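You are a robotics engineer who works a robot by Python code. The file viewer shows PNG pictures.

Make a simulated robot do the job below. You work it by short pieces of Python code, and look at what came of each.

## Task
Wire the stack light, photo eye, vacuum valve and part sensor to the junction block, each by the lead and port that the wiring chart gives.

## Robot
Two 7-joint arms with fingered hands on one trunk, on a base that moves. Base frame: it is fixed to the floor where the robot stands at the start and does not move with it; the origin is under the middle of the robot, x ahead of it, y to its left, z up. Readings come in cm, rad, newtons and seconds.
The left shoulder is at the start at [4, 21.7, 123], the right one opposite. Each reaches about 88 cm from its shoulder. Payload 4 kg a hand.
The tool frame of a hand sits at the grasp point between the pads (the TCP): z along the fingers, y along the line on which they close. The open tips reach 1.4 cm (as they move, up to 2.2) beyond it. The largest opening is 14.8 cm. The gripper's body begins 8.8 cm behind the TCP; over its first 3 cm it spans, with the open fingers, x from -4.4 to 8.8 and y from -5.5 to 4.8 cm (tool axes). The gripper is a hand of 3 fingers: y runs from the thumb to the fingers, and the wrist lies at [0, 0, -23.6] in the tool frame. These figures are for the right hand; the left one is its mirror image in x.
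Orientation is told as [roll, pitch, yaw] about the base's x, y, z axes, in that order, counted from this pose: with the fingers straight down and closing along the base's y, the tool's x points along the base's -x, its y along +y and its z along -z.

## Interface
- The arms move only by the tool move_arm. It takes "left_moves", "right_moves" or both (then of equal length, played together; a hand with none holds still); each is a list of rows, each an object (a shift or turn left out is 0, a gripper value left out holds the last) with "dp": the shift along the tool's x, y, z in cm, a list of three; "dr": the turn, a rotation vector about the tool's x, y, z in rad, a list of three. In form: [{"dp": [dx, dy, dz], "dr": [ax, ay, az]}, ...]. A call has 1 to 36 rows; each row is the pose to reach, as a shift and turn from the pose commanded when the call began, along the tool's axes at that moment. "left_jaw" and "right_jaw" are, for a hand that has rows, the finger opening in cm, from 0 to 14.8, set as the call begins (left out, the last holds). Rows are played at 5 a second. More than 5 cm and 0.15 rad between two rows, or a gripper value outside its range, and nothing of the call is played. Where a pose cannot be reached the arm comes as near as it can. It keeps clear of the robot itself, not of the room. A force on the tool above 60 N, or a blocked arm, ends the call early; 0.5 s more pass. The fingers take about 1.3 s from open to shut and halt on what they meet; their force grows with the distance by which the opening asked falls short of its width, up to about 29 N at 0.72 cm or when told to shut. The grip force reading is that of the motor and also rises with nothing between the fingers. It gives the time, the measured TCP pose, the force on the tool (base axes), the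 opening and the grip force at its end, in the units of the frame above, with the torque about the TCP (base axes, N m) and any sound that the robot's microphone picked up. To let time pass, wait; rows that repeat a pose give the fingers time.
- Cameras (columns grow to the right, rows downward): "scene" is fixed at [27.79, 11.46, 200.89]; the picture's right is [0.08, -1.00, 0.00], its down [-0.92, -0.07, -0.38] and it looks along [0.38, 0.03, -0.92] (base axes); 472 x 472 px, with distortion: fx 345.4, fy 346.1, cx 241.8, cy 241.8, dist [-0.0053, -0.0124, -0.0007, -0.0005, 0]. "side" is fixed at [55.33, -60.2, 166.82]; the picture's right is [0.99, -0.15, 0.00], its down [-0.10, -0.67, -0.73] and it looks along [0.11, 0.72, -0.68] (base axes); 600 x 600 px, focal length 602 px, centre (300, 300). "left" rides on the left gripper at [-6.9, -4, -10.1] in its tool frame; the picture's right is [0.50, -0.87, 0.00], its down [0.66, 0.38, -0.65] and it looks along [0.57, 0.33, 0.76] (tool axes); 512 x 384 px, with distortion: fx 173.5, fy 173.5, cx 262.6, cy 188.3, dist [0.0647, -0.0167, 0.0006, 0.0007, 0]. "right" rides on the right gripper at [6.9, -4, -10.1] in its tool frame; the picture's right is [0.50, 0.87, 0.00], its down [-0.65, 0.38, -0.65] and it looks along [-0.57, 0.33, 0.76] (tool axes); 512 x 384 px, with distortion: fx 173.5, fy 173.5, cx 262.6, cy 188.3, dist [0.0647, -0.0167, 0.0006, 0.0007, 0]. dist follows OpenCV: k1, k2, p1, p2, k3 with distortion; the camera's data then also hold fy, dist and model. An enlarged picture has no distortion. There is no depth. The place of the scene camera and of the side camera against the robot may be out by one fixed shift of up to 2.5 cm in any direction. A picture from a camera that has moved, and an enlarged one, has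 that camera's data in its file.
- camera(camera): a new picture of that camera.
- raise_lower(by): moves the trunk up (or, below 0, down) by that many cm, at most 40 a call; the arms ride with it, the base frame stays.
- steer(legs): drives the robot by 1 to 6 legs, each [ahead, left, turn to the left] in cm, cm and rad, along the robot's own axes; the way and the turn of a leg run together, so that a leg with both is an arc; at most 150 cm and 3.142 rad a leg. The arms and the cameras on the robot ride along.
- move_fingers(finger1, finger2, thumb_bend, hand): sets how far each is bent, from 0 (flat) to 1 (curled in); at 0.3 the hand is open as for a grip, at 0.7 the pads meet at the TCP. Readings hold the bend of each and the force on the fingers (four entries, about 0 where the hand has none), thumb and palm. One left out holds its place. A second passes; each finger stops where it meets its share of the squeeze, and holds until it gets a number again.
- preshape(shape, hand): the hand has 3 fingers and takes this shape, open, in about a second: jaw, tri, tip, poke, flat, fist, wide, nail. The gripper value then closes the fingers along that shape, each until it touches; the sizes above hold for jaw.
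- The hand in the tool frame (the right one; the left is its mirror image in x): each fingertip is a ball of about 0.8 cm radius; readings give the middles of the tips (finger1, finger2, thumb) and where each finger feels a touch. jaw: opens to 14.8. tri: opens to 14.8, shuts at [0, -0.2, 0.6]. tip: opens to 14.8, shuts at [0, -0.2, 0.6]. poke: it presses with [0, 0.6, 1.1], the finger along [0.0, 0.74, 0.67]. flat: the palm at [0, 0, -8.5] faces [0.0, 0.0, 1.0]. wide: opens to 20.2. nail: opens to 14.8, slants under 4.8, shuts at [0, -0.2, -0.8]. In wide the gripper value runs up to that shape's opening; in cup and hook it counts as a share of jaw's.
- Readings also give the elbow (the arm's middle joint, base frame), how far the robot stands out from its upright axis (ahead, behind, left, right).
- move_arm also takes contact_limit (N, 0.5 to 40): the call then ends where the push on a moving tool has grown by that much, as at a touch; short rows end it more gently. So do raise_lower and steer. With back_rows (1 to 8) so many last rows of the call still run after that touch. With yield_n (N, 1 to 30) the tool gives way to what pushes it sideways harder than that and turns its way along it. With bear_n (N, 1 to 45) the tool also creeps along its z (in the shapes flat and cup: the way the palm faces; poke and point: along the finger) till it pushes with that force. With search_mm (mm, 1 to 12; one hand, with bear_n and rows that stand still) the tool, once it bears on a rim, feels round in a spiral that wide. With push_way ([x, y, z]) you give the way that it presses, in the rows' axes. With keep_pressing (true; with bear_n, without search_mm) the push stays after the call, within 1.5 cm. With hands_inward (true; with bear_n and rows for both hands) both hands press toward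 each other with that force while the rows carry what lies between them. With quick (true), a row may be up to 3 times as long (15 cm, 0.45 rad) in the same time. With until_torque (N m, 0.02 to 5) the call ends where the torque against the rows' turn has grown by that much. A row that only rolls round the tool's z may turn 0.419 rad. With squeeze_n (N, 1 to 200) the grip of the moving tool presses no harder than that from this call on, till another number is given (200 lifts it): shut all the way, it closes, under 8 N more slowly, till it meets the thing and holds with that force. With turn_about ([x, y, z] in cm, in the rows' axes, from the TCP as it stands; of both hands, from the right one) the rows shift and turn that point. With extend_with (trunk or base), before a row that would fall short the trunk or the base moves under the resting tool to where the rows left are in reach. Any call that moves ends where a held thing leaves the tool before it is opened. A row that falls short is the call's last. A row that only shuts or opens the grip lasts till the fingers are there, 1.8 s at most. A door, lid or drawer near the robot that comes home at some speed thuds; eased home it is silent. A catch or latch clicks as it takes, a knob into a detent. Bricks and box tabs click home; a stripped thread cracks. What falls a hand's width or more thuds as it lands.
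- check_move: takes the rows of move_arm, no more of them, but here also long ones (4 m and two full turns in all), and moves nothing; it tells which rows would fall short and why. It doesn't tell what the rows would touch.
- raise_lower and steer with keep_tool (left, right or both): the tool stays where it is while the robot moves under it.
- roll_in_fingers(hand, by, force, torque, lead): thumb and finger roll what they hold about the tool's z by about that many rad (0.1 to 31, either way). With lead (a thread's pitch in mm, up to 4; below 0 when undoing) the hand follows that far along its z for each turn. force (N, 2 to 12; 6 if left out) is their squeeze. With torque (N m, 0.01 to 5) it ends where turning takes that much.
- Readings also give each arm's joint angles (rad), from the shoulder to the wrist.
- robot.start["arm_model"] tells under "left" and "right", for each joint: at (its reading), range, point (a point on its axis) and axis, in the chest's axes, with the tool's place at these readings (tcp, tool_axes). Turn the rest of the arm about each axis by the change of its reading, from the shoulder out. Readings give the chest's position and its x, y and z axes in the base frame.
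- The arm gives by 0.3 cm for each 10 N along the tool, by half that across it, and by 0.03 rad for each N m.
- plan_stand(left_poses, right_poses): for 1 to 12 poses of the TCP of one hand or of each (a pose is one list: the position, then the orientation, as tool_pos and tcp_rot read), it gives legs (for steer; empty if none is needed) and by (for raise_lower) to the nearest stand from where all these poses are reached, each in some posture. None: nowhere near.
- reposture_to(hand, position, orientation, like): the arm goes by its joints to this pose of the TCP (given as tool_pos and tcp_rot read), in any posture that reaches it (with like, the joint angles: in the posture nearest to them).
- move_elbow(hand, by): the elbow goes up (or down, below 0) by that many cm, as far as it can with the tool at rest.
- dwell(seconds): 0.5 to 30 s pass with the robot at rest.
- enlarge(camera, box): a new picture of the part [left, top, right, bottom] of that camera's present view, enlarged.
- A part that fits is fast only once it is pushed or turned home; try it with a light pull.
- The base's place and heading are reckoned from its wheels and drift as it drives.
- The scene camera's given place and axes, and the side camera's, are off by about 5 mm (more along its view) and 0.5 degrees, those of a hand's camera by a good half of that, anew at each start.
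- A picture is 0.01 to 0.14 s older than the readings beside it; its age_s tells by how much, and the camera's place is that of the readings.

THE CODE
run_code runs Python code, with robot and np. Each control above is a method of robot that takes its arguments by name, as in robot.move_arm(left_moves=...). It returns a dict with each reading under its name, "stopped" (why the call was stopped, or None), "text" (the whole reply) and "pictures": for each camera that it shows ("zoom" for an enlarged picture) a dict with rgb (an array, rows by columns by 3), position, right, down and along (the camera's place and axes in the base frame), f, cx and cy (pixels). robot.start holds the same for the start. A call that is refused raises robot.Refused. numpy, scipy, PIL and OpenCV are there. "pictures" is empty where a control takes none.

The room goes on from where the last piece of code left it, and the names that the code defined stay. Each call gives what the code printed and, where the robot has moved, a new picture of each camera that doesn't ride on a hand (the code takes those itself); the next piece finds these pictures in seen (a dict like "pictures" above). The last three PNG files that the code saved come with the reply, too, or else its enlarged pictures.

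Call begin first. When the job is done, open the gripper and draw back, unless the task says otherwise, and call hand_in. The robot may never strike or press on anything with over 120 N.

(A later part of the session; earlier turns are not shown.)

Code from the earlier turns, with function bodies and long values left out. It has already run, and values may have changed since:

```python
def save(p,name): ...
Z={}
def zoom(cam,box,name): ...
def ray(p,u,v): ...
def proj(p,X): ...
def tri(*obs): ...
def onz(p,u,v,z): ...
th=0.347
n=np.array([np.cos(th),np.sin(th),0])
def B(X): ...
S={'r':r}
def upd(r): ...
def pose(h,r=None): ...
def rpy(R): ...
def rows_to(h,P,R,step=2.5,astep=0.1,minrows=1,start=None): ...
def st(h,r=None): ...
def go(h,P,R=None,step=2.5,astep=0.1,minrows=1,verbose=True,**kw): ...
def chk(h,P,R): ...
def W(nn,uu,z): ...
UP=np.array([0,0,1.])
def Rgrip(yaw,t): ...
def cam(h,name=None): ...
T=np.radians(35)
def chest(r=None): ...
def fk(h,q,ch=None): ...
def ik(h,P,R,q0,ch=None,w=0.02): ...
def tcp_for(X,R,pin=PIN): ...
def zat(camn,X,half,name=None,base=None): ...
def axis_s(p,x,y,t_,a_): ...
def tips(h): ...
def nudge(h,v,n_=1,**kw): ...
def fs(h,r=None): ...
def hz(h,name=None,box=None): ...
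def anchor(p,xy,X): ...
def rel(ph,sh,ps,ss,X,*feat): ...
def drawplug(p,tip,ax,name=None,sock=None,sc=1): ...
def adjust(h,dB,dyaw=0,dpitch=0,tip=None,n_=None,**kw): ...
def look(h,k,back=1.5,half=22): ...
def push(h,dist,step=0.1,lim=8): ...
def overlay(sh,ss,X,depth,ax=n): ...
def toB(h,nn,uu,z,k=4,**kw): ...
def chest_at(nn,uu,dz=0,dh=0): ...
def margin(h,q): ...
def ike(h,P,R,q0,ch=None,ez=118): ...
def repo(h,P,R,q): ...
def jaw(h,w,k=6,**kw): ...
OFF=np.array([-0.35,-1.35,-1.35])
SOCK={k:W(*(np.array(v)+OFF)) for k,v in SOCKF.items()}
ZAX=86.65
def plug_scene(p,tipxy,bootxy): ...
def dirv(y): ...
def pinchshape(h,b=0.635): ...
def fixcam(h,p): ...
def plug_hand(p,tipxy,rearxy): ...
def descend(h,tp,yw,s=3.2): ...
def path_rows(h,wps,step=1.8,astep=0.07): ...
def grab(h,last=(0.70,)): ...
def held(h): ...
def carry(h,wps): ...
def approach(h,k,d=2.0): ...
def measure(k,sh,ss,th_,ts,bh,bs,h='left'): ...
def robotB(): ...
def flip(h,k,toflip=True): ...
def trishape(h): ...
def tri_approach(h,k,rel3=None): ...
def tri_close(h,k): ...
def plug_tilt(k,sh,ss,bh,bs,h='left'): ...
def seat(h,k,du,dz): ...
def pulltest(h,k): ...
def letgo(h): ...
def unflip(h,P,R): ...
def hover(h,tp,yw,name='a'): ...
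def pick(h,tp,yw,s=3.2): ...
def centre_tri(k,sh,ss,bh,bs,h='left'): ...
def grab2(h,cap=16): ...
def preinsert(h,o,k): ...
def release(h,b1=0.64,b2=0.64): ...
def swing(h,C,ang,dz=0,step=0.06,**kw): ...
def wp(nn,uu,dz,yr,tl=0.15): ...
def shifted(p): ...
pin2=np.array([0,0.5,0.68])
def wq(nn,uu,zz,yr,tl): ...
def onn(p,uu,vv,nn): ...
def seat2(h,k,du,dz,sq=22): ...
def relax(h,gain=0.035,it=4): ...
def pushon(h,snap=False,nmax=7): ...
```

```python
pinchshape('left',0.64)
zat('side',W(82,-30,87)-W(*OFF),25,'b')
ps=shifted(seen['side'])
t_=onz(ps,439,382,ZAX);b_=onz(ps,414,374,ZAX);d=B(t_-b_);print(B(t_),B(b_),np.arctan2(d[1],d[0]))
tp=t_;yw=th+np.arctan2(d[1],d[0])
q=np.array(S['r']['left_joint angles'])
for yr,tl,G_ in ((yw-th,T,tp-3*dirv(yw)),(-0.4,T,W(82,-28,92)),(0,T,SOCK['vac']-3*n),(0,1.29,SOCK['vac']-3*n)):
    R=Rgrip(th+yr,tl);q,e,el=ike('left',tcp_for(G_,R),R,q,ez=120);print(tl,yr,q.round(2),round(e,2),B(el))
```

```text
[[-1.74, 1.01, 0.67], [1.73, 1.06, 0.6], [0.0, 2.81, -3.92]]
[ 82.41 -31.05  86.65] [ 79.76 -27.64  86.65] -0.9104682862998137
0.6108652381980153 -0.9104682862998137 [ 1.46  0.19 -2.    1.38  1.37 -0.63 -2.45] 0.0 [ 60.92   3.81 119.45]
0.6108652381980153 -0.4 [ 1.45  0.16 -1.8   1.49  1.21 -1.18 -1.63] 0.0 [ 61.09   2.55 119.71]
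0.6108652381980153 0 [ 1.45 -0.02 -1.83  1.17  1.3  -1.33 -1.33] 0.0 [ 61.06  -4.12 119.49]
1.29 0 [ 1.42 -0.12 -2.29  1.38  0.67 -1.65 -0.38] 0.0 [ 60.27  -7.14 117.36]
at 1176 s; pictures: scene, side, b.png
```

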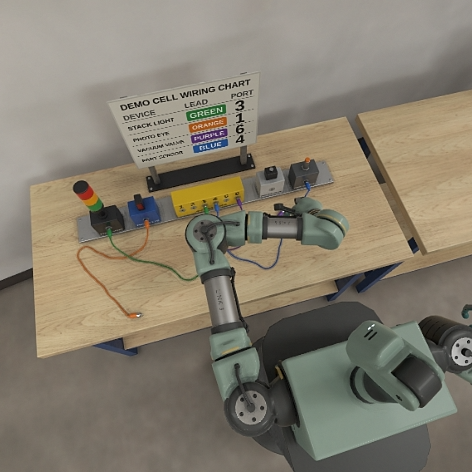

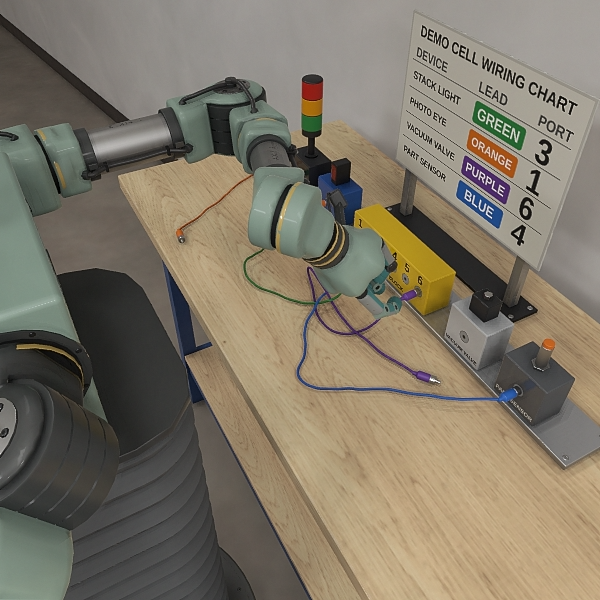

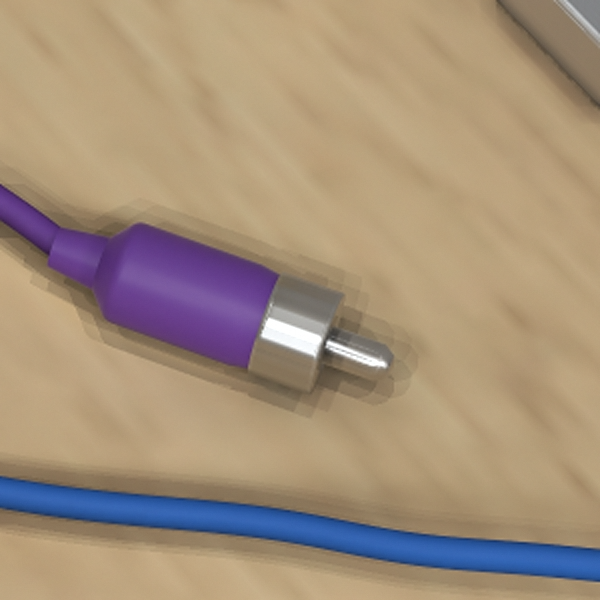

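```python
tp,yw=plug_hand(shifted(Z['b']),(390,362),(52,247))
hover('left',tp,yw)
zat('side',tp-W(*OFF)-2*dirv(yw),30,'b');
```

```text
tip [ 82.61 -31.2   86.65] len 4.9 yaw rel -0.936
left pos [82.99, 2.26, 92.13] B [ 78.81 -26.1   92.13] rpy [-0.607, -0.004, 0.98] F [0.7, 0.0, 0.6] stop None
   err [ 0.07 -0.01  0.04] 0.006
[1.026, 0.309, -1.136, 1.604, 1.347, -1.428, -2.553] [ 56.26   8.38 106.61]
at 1182 s; pictures: scene, side, a.png, b.png
```

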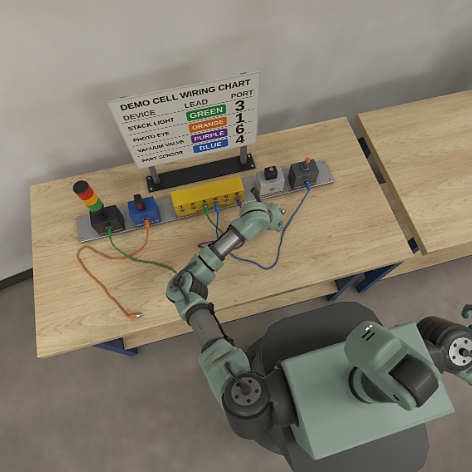

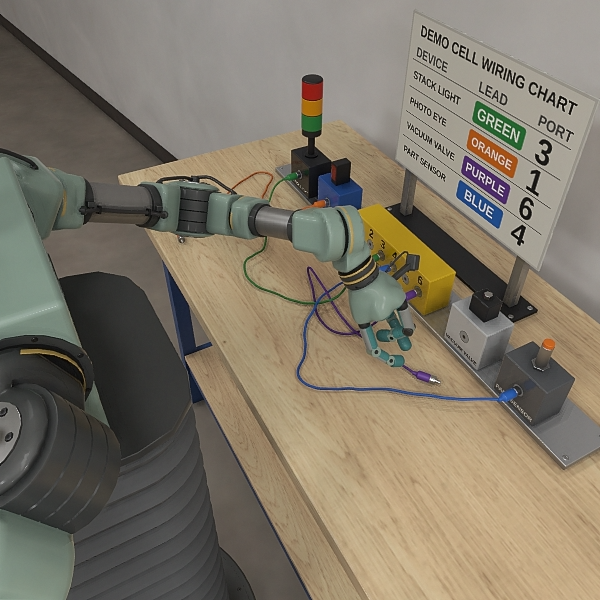

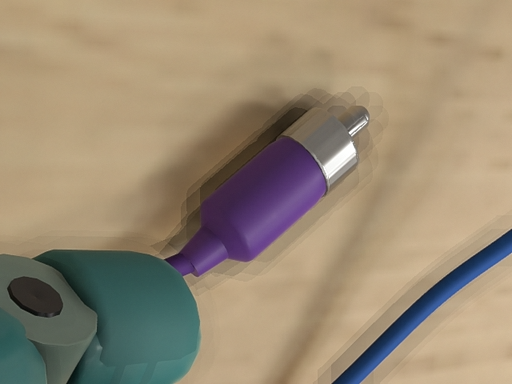

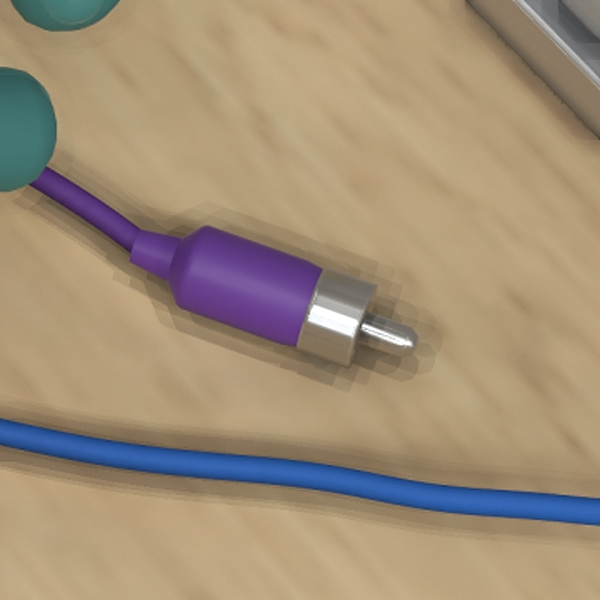

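```python
tp,yw=plug_hand(Z['a'],(365,113),(186,266))
upd(robot.move_elbow(hand='left',by=6));print(S['r']['left_joint angles'],B(np.array(S['r']['left_elbow'])))
G=descend('left',tp,yw)
grab2('left')
```

```text
tip [ 82.94 -31.33  86.65] len 5.02 yaw rel -0.965
[1.208, 0.36, -1.422, 1.604, 1.374, -1.189, -2.494] [ 57.95   9.75 111.78]
left pos [86.38, 0.24, 88.6] B [ 81.31 -29.15  88.6 ] rpy [-0.615, 0.0, 0.951] F [-0.5, -0.1, 0.3] stop None
   err [-0.    0.12 -0.03] 0.005
left pos [86.47, 0.5, 88.16] B [ 81.49 -28.94  88.16] rpy [-0.617, -0.002, 0.951] F [-0.2, 2.1, 4.4] stop stopped in row 11 (left hand): the force on the tool changed by as much as was asked; the commanded pose now lies on the row's line, as far along as the tool got
tips [[-1.42, 0.9, 0.67], [1.48, 0.91, 0.73]] bend [0.65, 0.65, 1.0] ff [2.5, 2.9, 0.0, 0.0, 0.0, 0.0] touch [[-0.98, 1.23, 1.24], [1.04, 1.18, 1.43], None] grip 3.1 F [-0.2, 2.1, 4.4] stopped in row 11 (left hand): the force on the tool changed by as much as was asked; the commanded pose now lies on the row's line, as far along as the tool got
tips [[-1.53, 0.65, 0.8], [1.48, 0.65, 0.84]] bend [0.65, 0.65, 1.0] ff [2.1, 3.9, 0.1, 0.0, 0.1, 0.0] touch [[-0.91, 0.93, 1.19], [1.01, 0.92, 1.42], None] grip 2.9 F [-0.6, 0.6, 4.6] None
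left pos [86.33, 0.43, 88.04] B [ 81.33 -28.95  88.04] rpy [-0.616, 0.0, 0.953] F [-0.27, 0.42, 2.95] stop None
tips [[-1.54, 0.6, 0.91], [1.52, 0.7, 0.94]] bend [0.64, 0.65, 1.0] ff [1.6, 1.6, 0.0, 0.1, 0.1, 0.0] touch [[-1.16, 0.89, 1.45], [1.08, 0.97, 1.68], None] grip 1.7 F [-0.6, 0.3, 2.5] None
tips [[-1.29, 0.49, 0.92], [1.36, 0.42, 0.81]] bend [0.66, 0.66, 1.0] ff [5.5, 5.5, 0.0, 0.0, 0.1, 0.0] touch [[-0.74, 0.65, 0.87], [0.63, 0.44, 0.93], None] grip 5.5 F [-0.3, -0.2, 0.6] None
left pos [86.33, 0.47, 87.99] B [ 81.34 -28.92  87.99] rpy [-0.616, 0.0, 0.953] F [0.09, 0.2, -0.05] stop None
tips [[-1.29, 0.49, 0.92], [1.36, 0.42, 0.81]] bend [0.66, 0.66, 1.0] ff [5.5, 5.5, 0.0, 0.0, 0.0, 0.1] touch [[-0.8, 0.5, 0.84], [0.76, 0.56, 0.85], None] grip 6.1 F [0.1, -0.8, -0.7] None
at 1202 s; pictures: scene, side, a.png
```

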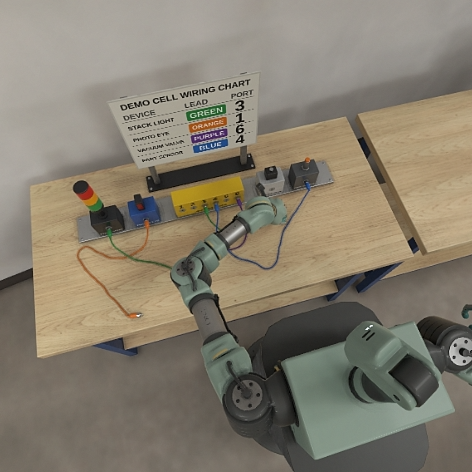

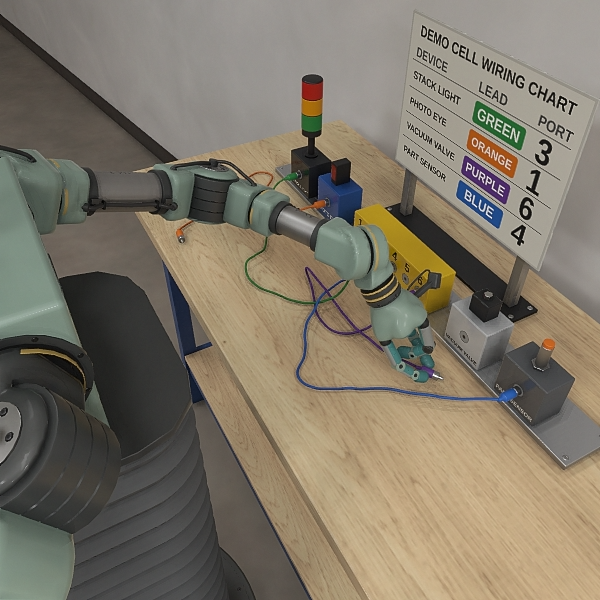

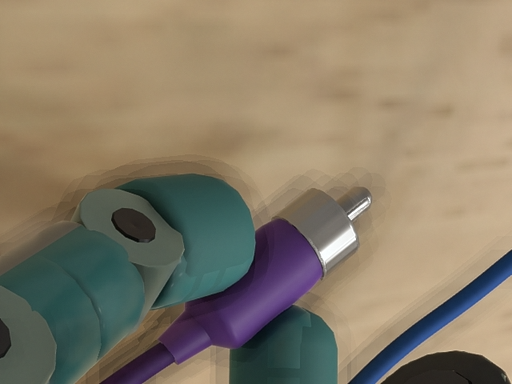

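```python
ok=carry('left',[wq(80.5,-29,89.5,-0.95,T),wq(80.5,-31,90.3,-0.95,T),wq(80.8,-33,90.6,-0.9,T)])
upd(robot.dwell(seconds=0.8));st('left');fs('left')
hz('left','a');zat('side',W(78,-15,88),90,'b');
```

```text
left pos [85.54, 0.11, 90.32] B [ 80.48 -28.99  90.32] rpy [-0.604, -0.001, 0.966] F [0.1, 0.4, -0.4] stop None
   err [ 0.04 -0.02  0.02] 0.007
tips [[-1.29, 0.49, 0.92], [1.36, 0.42, 0.81]] bend [0.66, 0.66, 1.0] ff [5.5, 5.5, 0.0, 0.0, 0.0, 0.0] touch [[-0.78, 0.6, 0.96], [0.68, 0.46, 0.91], None] grip 5.3 F [0.1, 0.4, -0.4] None
left pos [86.23, -1.63, 91.07] B [ 80.54 -30.86  91.07] rpy [-0.612, 0.001, 0.967] F [0.0, 0.2, -0.5] stop None
   err [ 0.03 -0.16  0.07] 0.002
tips [[-1.32, 0.49, 0.86], [1.22, 0.45, 0.87]] bend [0.65, 0.66, 1.0] ff [5.5, 5.5, 0.0, 0.0, 0.1, 0.1] touch [[-0.72, 0.65, 0.98], [0.66, 0.55, 0.86], None] grip 5.4 F [0.0, 0.2, -0.5] None
left pos [87.1, -3.77, 91.46] B [ 80.63 -33.17  91.46] rpy [-0.612, 0.002, 1.017] F [-0.1, 1.0, 0.6] stop None
   err [ 0.12  0.2  -0.02] 0.002
tips [[-1.32, 0.49, 0.86], [1.22, 0.45, 0.87]] bend [0.65, 0.66, 1.0] ff [5.5, 5.4, 0.0, 0.1, 0.0, 0.0] touch [[-0.82, 0.68, 0.95], [0.74, 0.5, 0.84], None] grip 5.6 F [-0.1, 1.0, 0.6] None
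left pos [87.1, -3.8, 91.49] B [ 80.62 -33.19  91.49] rpy [-0.61, 0.002, 1.017] F [-0.28, 0.44, -0.23] stop None
tips [[-1.32, 0.49, 0.86], [1.22, 0.45, 0.87]] bend [0.65, 0.66, 1.0] ff [5.6, 5.5, 0.0, 0.0, 0.0, 0.1] touch [[-0.86, 0.58, 1.02], [0.71, 0.52, 0.89], None] grip 5.7 F [0.5, 0.4, 0.1] None
at 1206 s; pictures: scene, side, a.png, b.png
```

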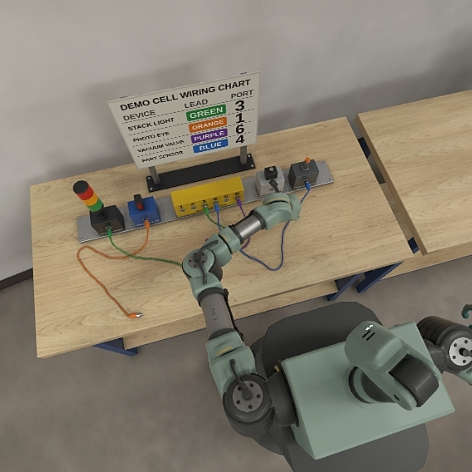

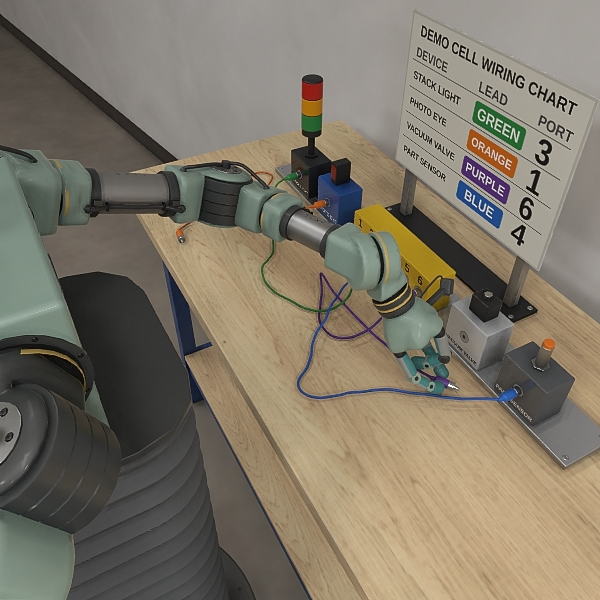

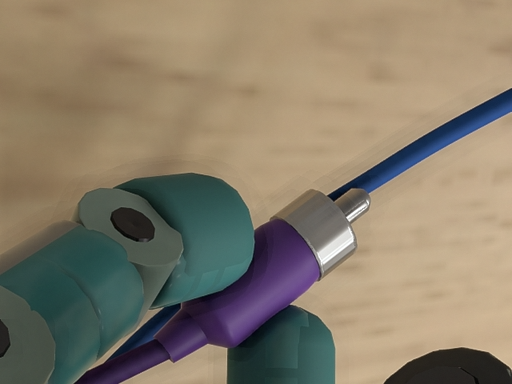

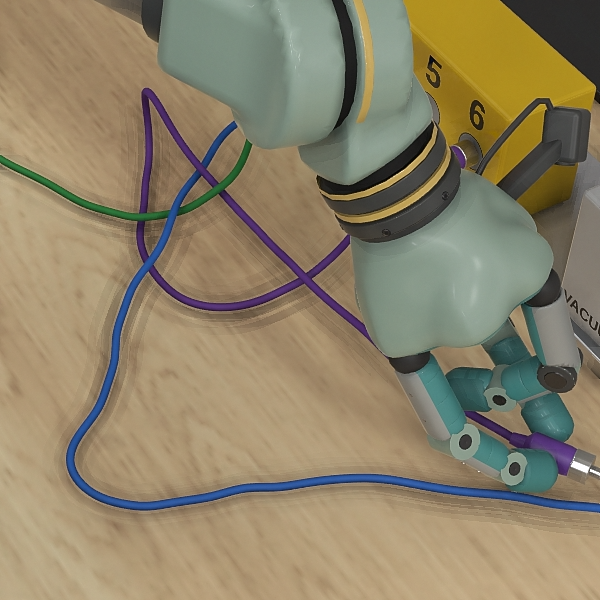

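```python
ok=carry('left',[wq(80.8,-31.5,91.5,-0.6,T),wq(81,-29.5,92.3,-0.3,T),wq(81.5,-28.2,92.5,0,T)])
if ok: approach('left','vac')
```

```text
left pos [86.78, -2.13, 92.36] B [ 80.88 -31.52  92.36] rpy [-0.613, 0.002, 1.323] F [-1.0, 0.4, -0.1] stop None
   err [-0.06 -0.02 -0.02] 0.006
tips [[-1.32, 0.54, 0.98], [1.22, 0.45, 0.87]] bend [0.65, 0.66, 1.0] ff [4.8, 4.9, 0.0, 0.0, 0.1, 0.0] touch [[-0.83, 0.63, 0.93], [0.62, 0.51, 0.97], None] grip 4.9 F [-1.0, 0.4, -0.1] None
left pos [86.42, -0.09, 93.21] B [ 81.24 -29.47  93.21] rpy [-0.613, -0.008, 1.619] F [0.1, 0.9, 0.0] stop None
   err [-0.2  -0.1  -0.07] 0.008
tips [[-1.32, 0.54, 0.98], [1.22, 0.45, 0.87]] bend [0.65, 0.67, 1.0] ff [4.3, 4.4, 0.0, 0.1, 0.0, 0.0] touch [[-0.82, 0.74, 0.98], [0.59, 0.57, 1.05], None] grip 4.1 F [0.1, 0.9, 0.0] None
left pos [86.14, 1.15, 93.18] B [ 81.4  -28.21  93.18] rpy [-0.607, 0.0, 1.915] F [1.3, -0.1, -0.1] stop None
   err [0.11 0.05 0.16] 0.005
tips [[-1.32, 0.54, 0.98], [1.22, 0.45, 0.87]] bend [0.65, 0.67, 1.0] ff [4.3, 4.5, 0.0, 0.0, 0.1, 0.0] touch [[-0.74, 0.74, 1.09], [0.58, 0.61, 0.96], None] grip 4.1 F [1.3, -0.1, -0.1] None
left pos [86.6, 1.51, 93.46] B [ 81.95 -28.03  93.46] rpy [-0.576, 0.01, 1.914] F [0.3, 0.4, -1.1] stop None
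   err [ 0.05  0.15 -0.16] 0.012
tips [[-1.32, 0.54, 0.98], [1.22, 0.45, 0.87]] bend [0.65, 0.67, 1.0] ff [4.1, 4.3, 0.1, 0.1, 0.1, 0.0] touch [[-0.78, 0.68, 1.03], [0.63, 0.57, 1.03], None] grip 4.4 F [0.3, 0.4, -1.1] None
left pos [88.99, 2.61, 92.19] B [ 84.57 -27.81  92.19] rpy [-0.57, -0.004, 1.924] F [-0.2, -0.1, -1.2] stop None
   err [ 0.01 -0.1   0.11] 0.007
tips [[-1.32, 0.54, 0.98], [1.22, 0.45, 0.87]] bend [0.65, 0.67, 1.0] ff [4.2, 4.3, 0.1, 0.0, 0.0, 0.0] touch [[-0.78, 0.69, 1.03], [0.51, 0.69, 1.03], None] grip 4.2 F [-0.2, -0.1, -1.2] None
[1.25, 0.024, -1.445, 1.295, 1.201, -1.698, -1.344]
at 1213 s; pictures: scene, side, a.png, b.png
```

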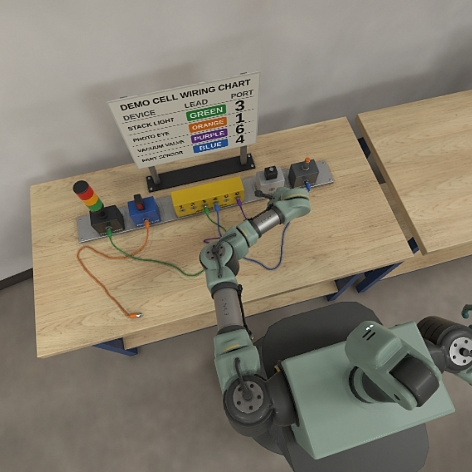

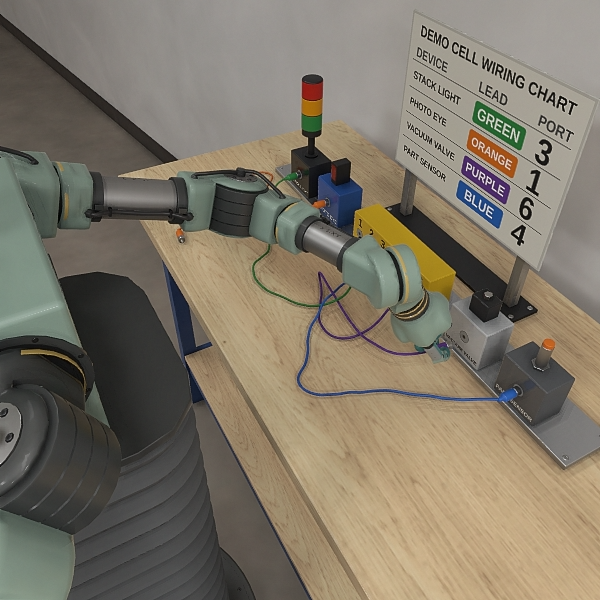

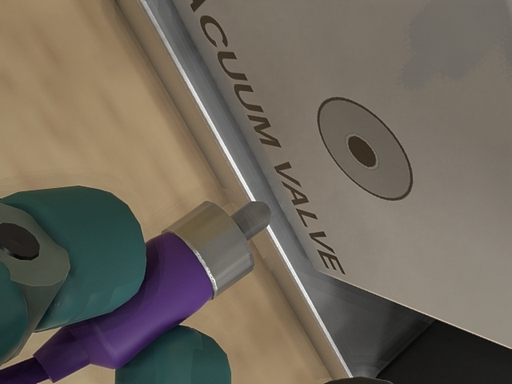

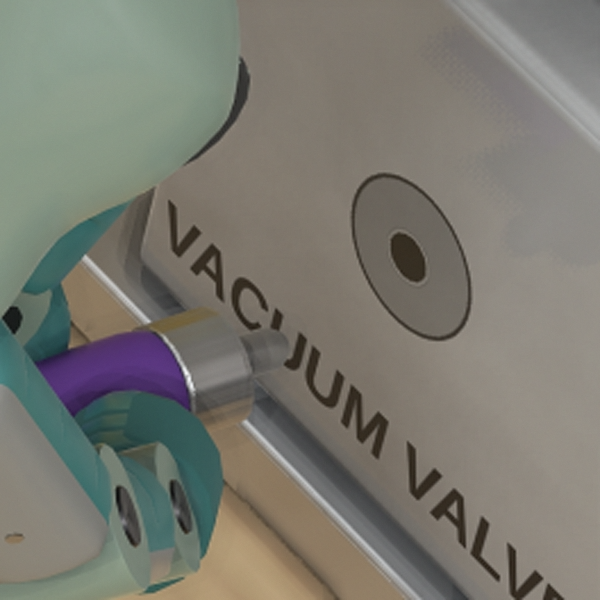

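```python
o,ya,pi_=measure('vac',(362,151),(407,256),(266,211),(286,345),(189,263),(167,377))
adjust('left',(-1-o[0],-o[1],-o[2]),-0.8*np.clip(ya,-.2,.2),-0.8*(np.clip(pi_,-.25,.25)+0.02));fs('left');look('left','vac');
```

```text
hand cam shift [ 0.13  0.19 -0.05]
rel [-1.81 -0.03 -0.69] [0.02, 0.02]
rel [-3.51  0.23 -0.66] [0.07, 0.07]
len 1.73 yaw -0.152 pitch -0.015
tips [[-0.71, 0.44, 0.74], [0.54, 0.34, 0.56]] bend [0.69, 0.7, 1.0] ff [0.0, 0.0, 0.1, 0.0, 0.1, 0.1] touch None grip 0.0 F [-0.1, 0.3, 0.9] None
at 1215 s; pictures: scene, side, d.png, a.png, b.png
```

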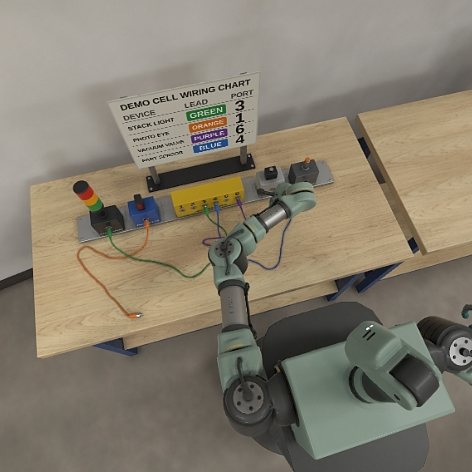

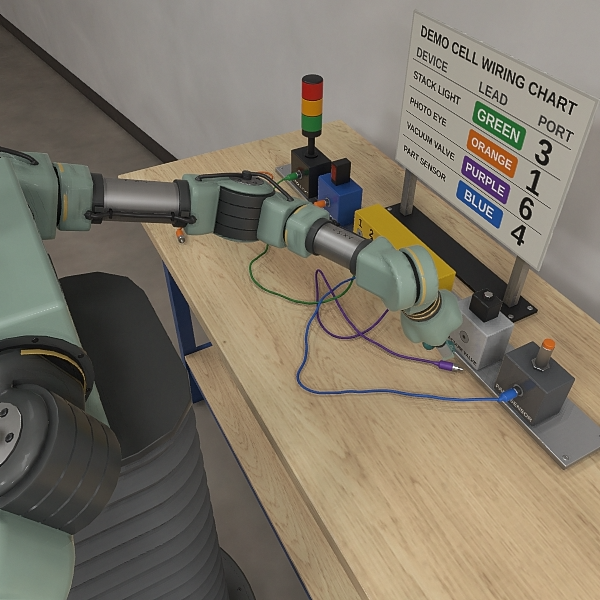

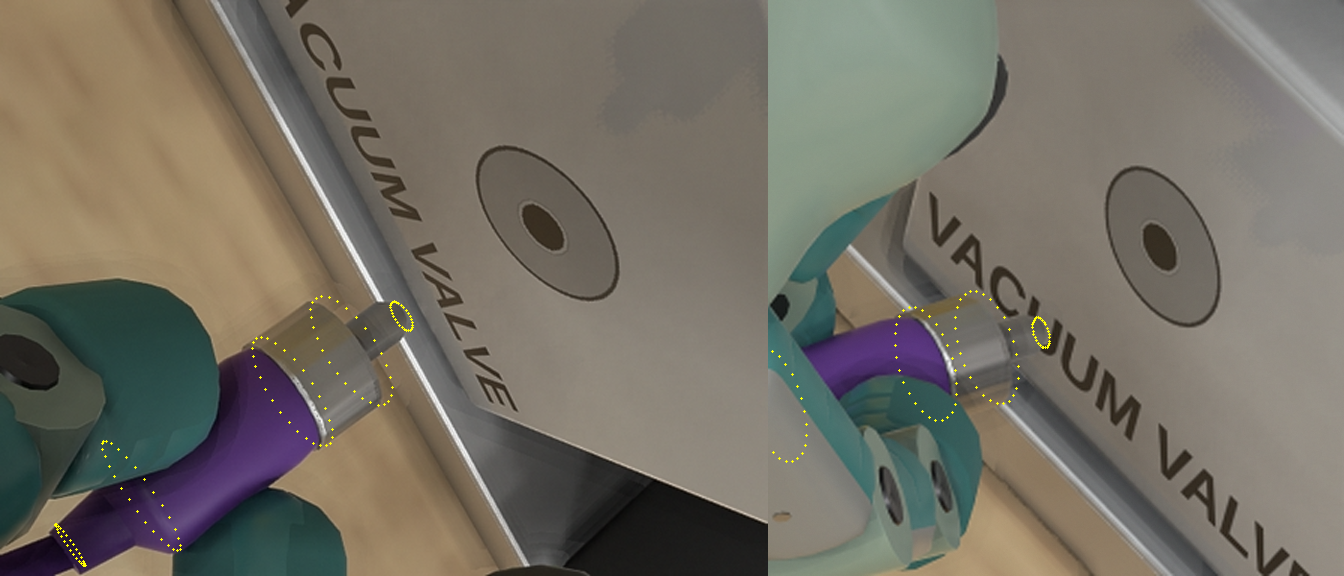

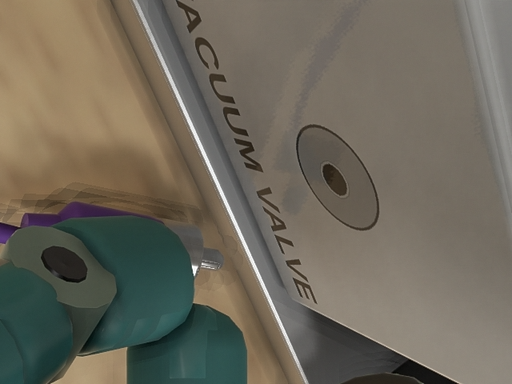

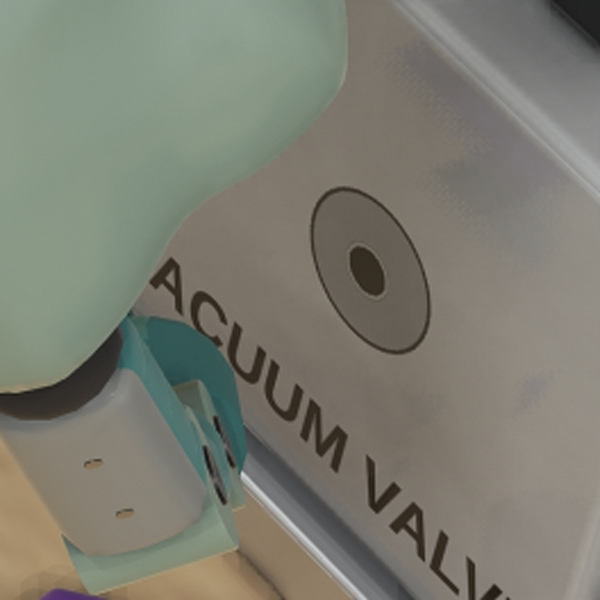

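```python
nudge('left',-n*4+UP*4,5,contact_limit=4)
upd(robot.move_fingers(finger1=0.64,finger2=0.64,hand='left'))
ps=shifted(seen['side'])
tp,yw=plug_hand(ps,(462,369),(437,362))
R=Rgrip(yw,T);G=tp-3.2*dirv(yw)
go('left',tcp_for(G+UP*8-dirv(yw)*3.5,R),R,contact_limit=4)
go('left',tcp_for(G+UP*4.5-dirv(yw)*3.5,R),R,step=1.2,contact_limit=4)
print(S['r']['left_joint angles'],B(np.array(S['r']['left_elbow'])))
Z['a']=fixcam('left',zat('left',G+dirv(yw)*0.7,38,'a'))
zat('side',W(82,-22,88),70,'b');
```

```text
tip [ 87.65 -30.64  86.65] len 4.31 yaw rel -0.871
left pos [87.64, 4.16, 95.59] B [ 83.83 -25.89  95.59] rpy [-0.611, -0.004, 1.048] F [-0.3, -0.1, 1.4] stop None
   err [-0.24 -0.02  0.08] 0.004
left pos [87.22, 4.3, 92.25] B [ 83.48 -25.62  92.25] rpy [-0.615, 0.005, 1.048] F [-0.1, 0.7, -0.7] stop None
   err [ 0.18 -0.16 -0.08] 0.007
[1.171, 0.295, -1.3, 1.415, 1.393, -1.225, -2.599] [ 58.28   7.45 110.68]
at 1224 s; pictures: scene, side, a.png, b.png
```

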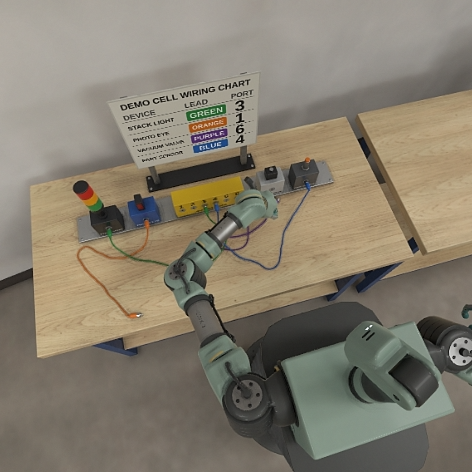

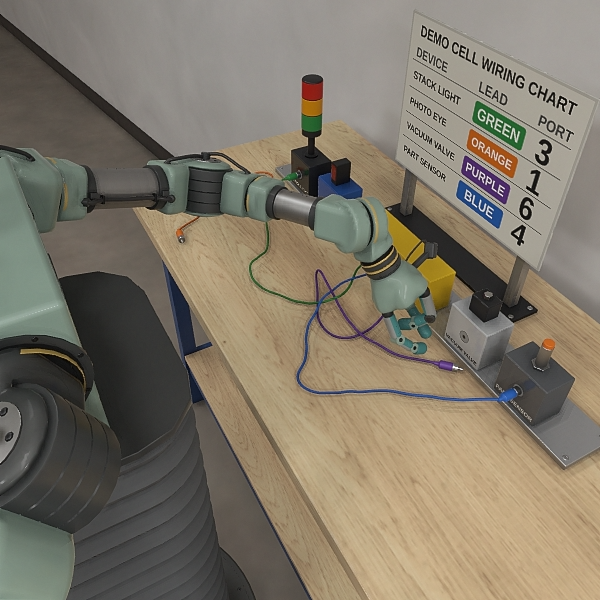

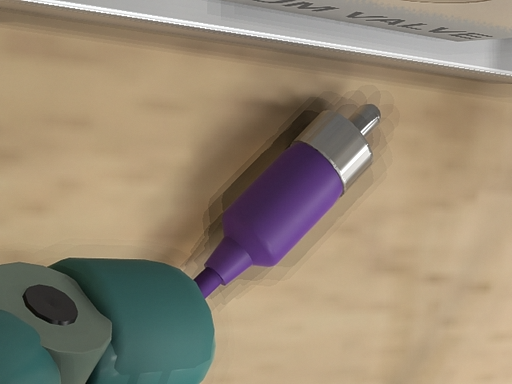

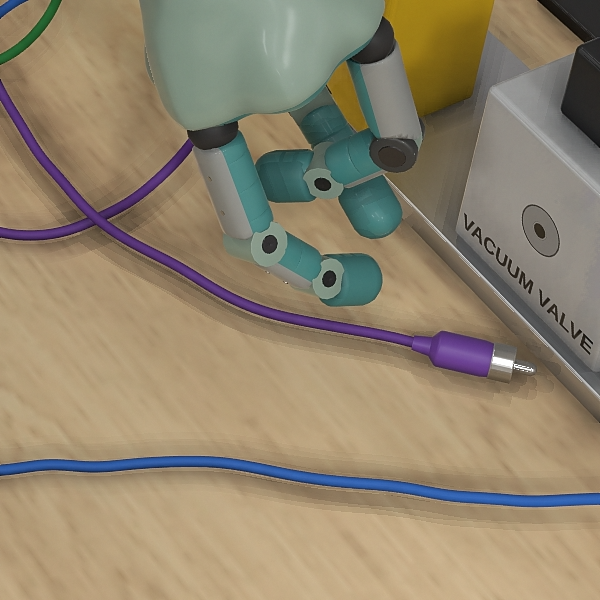

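```python
tp,yw=plug_hand(Z['a'],(375,110),(215,276))
G=descend('left',tp,yw)
def ang(h,k=5):
    """contact direction below the horizontal, per finger (deg), and mean forces"""
    acc=[];ff=[];sx=[]
    for i in range(k):
        r=upd(robot.dwell(seconds=0.5));tc=r.get(h+'_touch');tps=r[h+'_fingertips']
        if tc is None or tc[0] is None or tc[1] is None: continue
        Ra=pose(h)[1];row=[]
        for j in (0,1):
            d=np.array(tc[j])-np.array(tps[j]);row.append(-(Ra@d)[2])
        acc.append(row);ff.append(r[h+'_finger forces'][:2]);sx.append(tps[1][0]-tps[0][0])
    if acc: print('below',np.mean(acc,0).round(2),'ff',np.array(ff)[[0,-1]].tolist(),'gap',round(np.mean(sx),2),'F',r[h+'_mean force'],'z',pose(h)[0][2])
    else: print('no touch')
h='left'
nudge(h,[0,0,0],1,squeeze_n=9)
upd(robot.move_fingers(finger1=0.648,finger2=0.648,hand=h))
nudge(h,-UP*1.6,16,contact_limit=3.0);st(h);fs(h)
upd(robot.move_fingers(finger1=0.70,finger2=0.70,hand=h));upd(robot.dwell(seconds=1.2));fs(h)
nudge(h,[0,0,0],1,squeeze_n=16)
for b_ in (0.71,0.72):
    upd(robot.move_fingers(finger1=b_,finger2=b_,hand=h));upd(robot.dwell(seconds=1));fs(h)
    if min(S['r'][h+'_finger forces'][:2])>5.3: break
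st(h);ang(h,3)
hz(h,'a');
```

```text
tip [ 88.04 -31.    86.65] len 4.94 yaw rel -0.802
left pos [90.92, 1.97, 88.73] B [ 86.17 -29.07  88.73] rpy [-0.615, -0.008, 1.119] F [-0.2, -0.6, 0.7] stop None
   err [-0.1   0.04 -0.16] 0.009
left pos [90.86, 2.12, 88.08] B [ 86.17 -28.91  88.08] rpy [-0.616, -0.006, 1.12] F [1.2, 0.1, 3.1] stop stopped in row 11 (left hand): the force on the tool changed by as much as was asked; the commanded pose now lies on the row's line, as far along as the tool got
tips [[-1.6, 1.04, 0.63], [1.64, 0.99, 0.61]] bend [0.64, 0.64, 1.0] ff [0.5, 2.6, 0.0, 0.0, 0.1, 0.0] touch [[-1.18, 1.27, 1.59], [1.36, 1.5, 1.44], None] grip 1.7 F [1.2, 0.1, 3.1] stopped in row 11 (left hand): the force on the tool changed by as much as was asked; the commanded pose now lies on the row's line, as far along as the tool got
tips [[-1.48, 0.62, 0.76], [1.19, 0.72, 0.79]] bend [0.65, 0.66, 1.0] ff [2.6, 5.0, 0.0, 0.0, 0.1, 0.0] touch [[-0.91, 0.74, 0.94], [0.73, 0.9, 1.31], None] grip 3.6 F [-1.1, -0.9, 3.0] None
tips [[-1.4, 0.64, 0.82], [1.1, 0.4, 0.65]] bend [0.65, 0.67, 1.0] ff [6.3, 4.6, 0.1, 0.0, 0.0, 0.0] touch [[-0.96, 0.71, 1.14], [0.55, 0.45, 0.96], None] grip 5.4 F [-1.1, 0.5, 2.1] None
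tips [[-1.37, 0.5, 0.82], [1.15, 0.36, 0.6]] bend [0.66, 0.68, 1.0] ff [6.6, 6.3, 0.0, 0.1, 0.0, 0.0] touch [[-0.9, 0.54, 0.73], [0.64, 0.43, 0.81], None] grip 6.5 F [-0.5, 0.1, 0.6] None
left pos [91.04, 2.06, 87.9] B [ 86.31 -29.02  87.9 ] rpy [-0.614, -0.005, 1.12] F [0.04, 0.33, -0.04] stop None
below [0.02 0.19] ff [[6.7, 6.3], [6.7, 6.2]] gap 2.52 F [0.08, 0.15, 0.33] z 87.9
at 1239 s; pictures: scene, side, a.png
```

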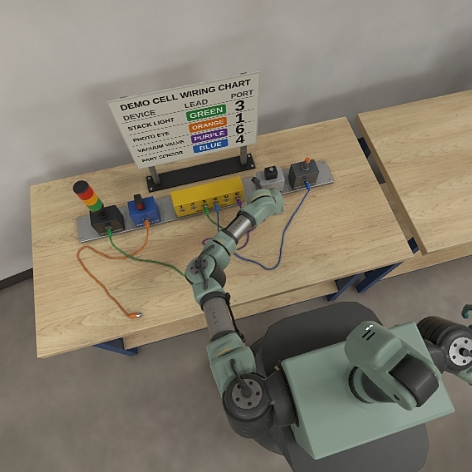

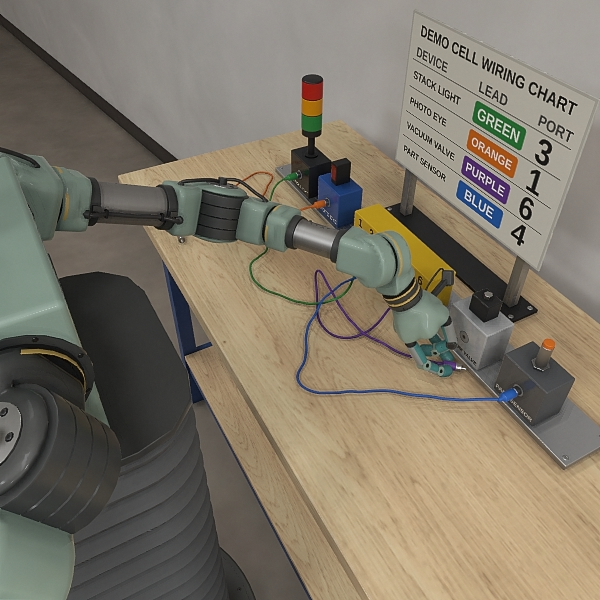

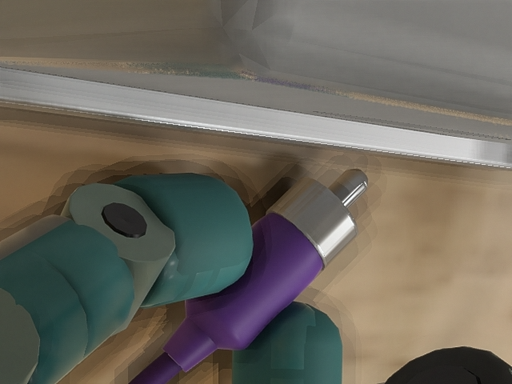

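```python
tot=0
for i in range(8):
    nudge(h,-UP*0.1,2);tot+=0.1;r=upd(robot.dwell(seconds=0.6));print(round(tot,2),r[h+'_mean force'],pose(h)[0][2],r[h+'_finger forces'][:2],r[h+'_fingertips'][:2],r[h+'_touch'][:2])
    if r[h+'_mean force'][2]>8: break
nudge(h,UP*(tot+0.5),6);ang(h,4);fs(h)
hz(h,'a');
```

```text
0.1 [-0.73, -0.09, 1.02] 87.8 [7.8, 6.6] [[-1.4, 0.51, 0.72], [1.15, 0.36, 0.6]] [[-0.86, 0.53, 0.92], [0.6, 0.4, 0.79]]
0.2 [-0.39, 0.79, 2.41] 87.77 [9.6, 6.9] [[-1.47, 0.38, 0.68], [1.15, 0.36, 0.6]] [[-0.9, 0.48, 1.09], [0.55, 0.35, 0.76]]
0.3 [-0.88, 0.88, 3.09] 87.75 [9.8, 7.1] [[-1.47, 0.38, 0.68], [1.15, 0.36, 0.6]] [[-0.84, 0.49, 1.07], [0.56, 0.44, 0.83]]
0.4 [-1.41, 0.83, 4.47] 87.69 [10.6, 7.4] [[-1.38, 0.31, 0.68], [1.11, 0.2, 0.59]] [[-0.85, 0.46, 1.16], [0.59, 0.32, 0.79]]
0.5 [-1.78, 0.36, 5.0] 87.66 [10.5, 7.4] [[-1.38, 0.31, 0.68], [1.11, 0.2, 0.59]] [[-0.82, 0.41, 1.11], [0.58, 0.23, 0.65]]
0.6 [-1.97, 0.32, 5.01] 87.66 [10.4, 7.3] [[-1.38, 0.31, 0.68], [1.11, 0.2, 0.59]] [[-0.89, 0.34, 1.08], [0.66, 0.28, 0.69]]
0.7 [-2.02, 0.43, 6.22] 87.59 [11.0, 7.6] [[-1.37, 0.19, 0.75], [1.11, 0.2, 0.59]] [[-0.93, 0.33, 1.13], [0.56, 0.35, 0.68]]
0.8 [-2.52, 0.77, 7.62] 87.57 [11.8, 8.3] [[-1.49, 0.24, 0.56], [1.12, 0.11, 0.56]] [[-0.89, 0.25, 1.05], [0.58, 0.2, 0.71]]
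below [0.04 0.22] ff [[5.2, 4.8], [5.1, 4.8]] gap 2.59 F [0.23, 0.4, -0.29] z 88.38
tips [[-1.53, 0.5, 0.78], [1.06, 0.25, 0.62]] bend [0.65, 0.69, 1.0] ff [5.1, 4.8, 0.0, 0.0, 0.0, 0.0] touch [[-1.05, 0.49, 0.78], [0.46, 0.4, 0.79], None] grip 5.5 F [0.4, 0.2, 0.3] None
at 1252 s; pictures: scene, side, a.png
```

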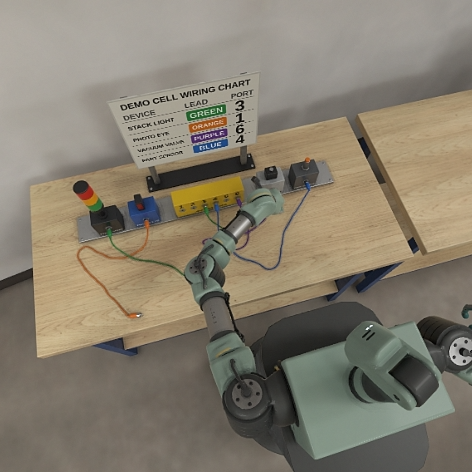

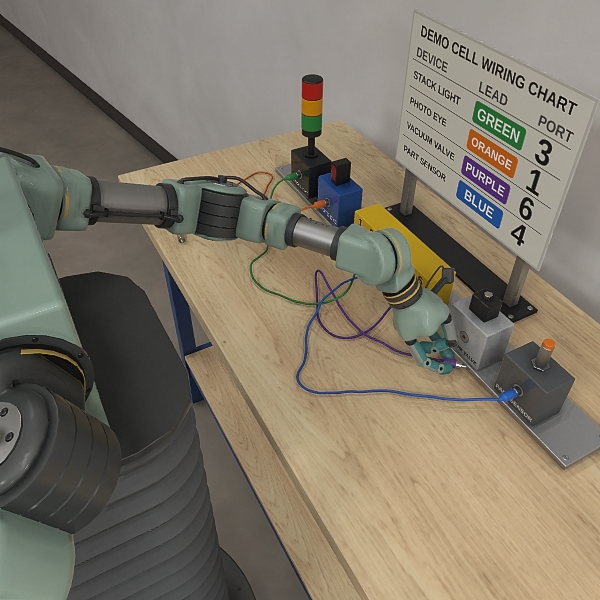

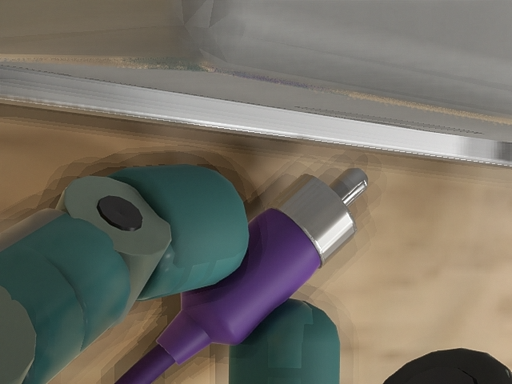

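```python
q_=zat('side',W(91,-28,95)-W(*OFF),50,'b')
A=anchor(shifted(Z['b']),tuple(proj(shifted(Z['b']),SOCK['vac'])),SOCK['vac'])
print(proj(shifted(Z['b']),SOCK['vac']))
zat('scene',W(91,-28,95)-W(*OFF),25,'c');
```

```text
[231.43 406.49]
at 1252 s; pictures: b.png, c.png
```

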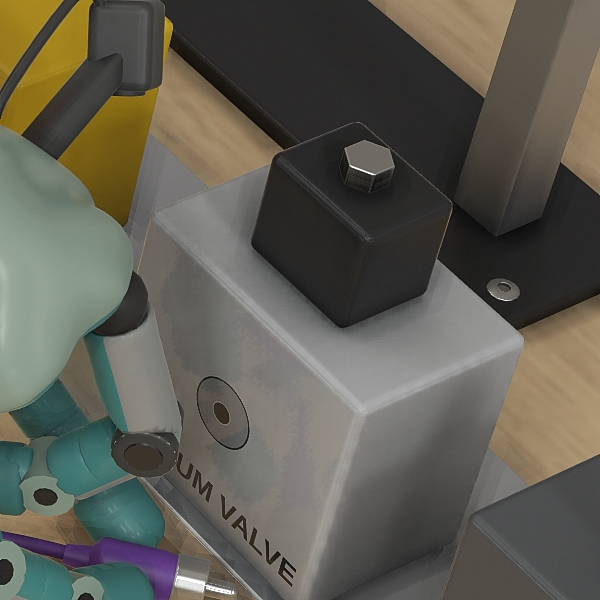

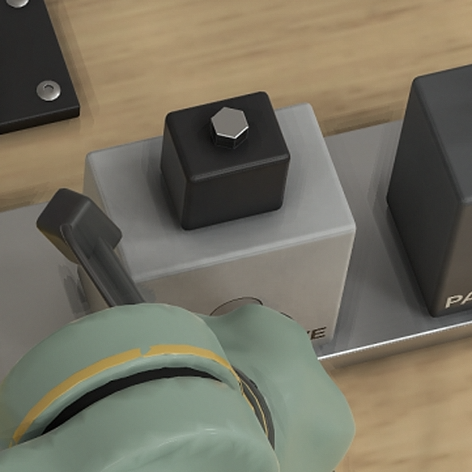

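```python
A=anchor(shifted(Z['b']),(222,413),SOCK['vac']);nf=SOCK['vac']@n
c1=onn(A,361,413,nf);c2=onn(A,155,214,nf);print(B(c1),B(c2))
print('solenoid foot',B(onz(A,342,327,c1[2])),B(onz(A,251,246,c1[2])))
sf=onz(A,342,327,c1[2]);print('top',B(onn(A,368,240,sf@n)))
p,Ra=pose('left');print(S['r']['left_fingertips'])
# thumb knuckle: near-side cap centre, 0.8 cm to the right of the hand's mid-plane
o_,d_=ray(A,143,456);t=(0.8-(o_-p)@Ra[:,0])/(d_@Ra[:,0]);print('knuckle (tool)',Ra.T@(o_+t*d_-p))
```

```text
[ 89.57 -32.43  95.57] [ 89.57 -23.78  95.71]
solenoid foot [ 91.3  -29.68  95.57] [ 91.21 -25.99  95.57]
top [ 91.3  -29.69  98.88]
[[-1.53, 0.5, 0.78], [1.06, 0.25, 0.62], [-0.06, 2.81, -4.14]]
knuckle (tool) [ 0.8  -2.34 -3.97]
at 1252 s; pictures: none, as the robot has not moved
```

```python
p,Ra=pose('left');z0=(p+Ra@pin2)[2];print(z0)
ok=carry('left',[wq(84.5,-29.5,z0+0.1,-0.6,T),wq(84,-31,z0+0.1,-0.3,T),wq(84,-32.5,z0+0.1,-0.1,T)])
ang('left',3)
ok=ok and carry('left',[wq(83,-28,z0+0.1,0.0,T)])
ang('left',3)
hz('left','a');zat('side',W(79,-20,88),70,'b');zat('scene',W(77,-16,88),45,'c');
```

```text
87.53612998485286
left pos [89.42, 0.92, 88.49] B [ 84.4  -29.54  88.49] rpy [-0.612, 0.0, 1.317] F [0.3, 1.1, 0.1] stop None
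   err [ 0.09  0.07 -0.01] 0.001
tips [[-1.53, 0.5, 0.78], [1.06, 0.25, 0.62]] bend [0.65, 0.69, 1.0] ff [5.1, 4.9, 0.0, 0.0, 0.1, 0.0] touch [[-1.06, 0.49, 0.85], [0.4, 0.36, 0.77], None] grip 5.2 F [0.3, 1.1, 0.1] None
left pos [89.59, -0.6, 88.67] B [ 84.05 -31.03  88.67] rpy [-0.606, 0.001, 1.618] F [0.2, -0.6, 0.6] stop None
   err [-0.03  0.02 -0.19] 0.005
tips [[-1.53, 0.5, 0.78], [0.92, 0.41, 0.6]] bend [0.65, 0.69, 1.0] ff [5.5, 4.9, 0.0, 0.1, 0.0, 0.0] touch [[-0.94, 0.56, 0.81], [0.44, 0.46, 0.84], None] grip 5.0 F [0.2, -0.6, 0.6] None
left pos [90.15, -2.04, 88.22] B [ 84.08 -32.58  88.22] rpy [-0.611, 0.0, 1.819] F [0.5, 0.6, 0.6] stop None
   err [-0.09  0.05  0.26] 0.001
tips [[-1.53, 0.5, 0.78], [0.92, 0.41, 0.6]] bend [0.65, 0.69, 1.0] ff [5.5, 5.0, 0.0, 0.0, 0.0, 0.0] touch [[-0.98, 0.57, 0.74], [0.42, 0.55, 0.87], None] grip 4.6 F [0.5, 0.6, 0.6] None
below [0.03 0.23] ff [[5.5, 4.9], [5.5, 5.0]] gap 2.45 F [-0.55, 0.27, 0.39] z 88.24
left pos [87.63, 1.87, 88.6] B [ 83.04 -28.04  88.6 ] rpy [-0.613, 0.0, 1.916] F [-0.8, 0.1, -0.4] stop None
   err [-0.04  0.03 -0.12] 0.003
tips [[-1.53, 0.5, 0.78], [0.92, 0.41, 0.6]] bend [0.65, 0.69, 1.0] ff [5.2, 5.0, 0.0, 0.0, 0.0, 0.0] touch [[-1.05, 0.61, 0.81], [0.38, 0.56, 0.82], None] grip 5.2 F [-0.8, 0.1, -0.4] None
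below [0.05 0.23] ff [[5.1, 5.0], [5.2, 5.1]] gap 2.45 F [-0.2, -0.12, 0.31] z 88.7
at 1260 s; pictures: scene, side, a.png, b.png, c.png
```

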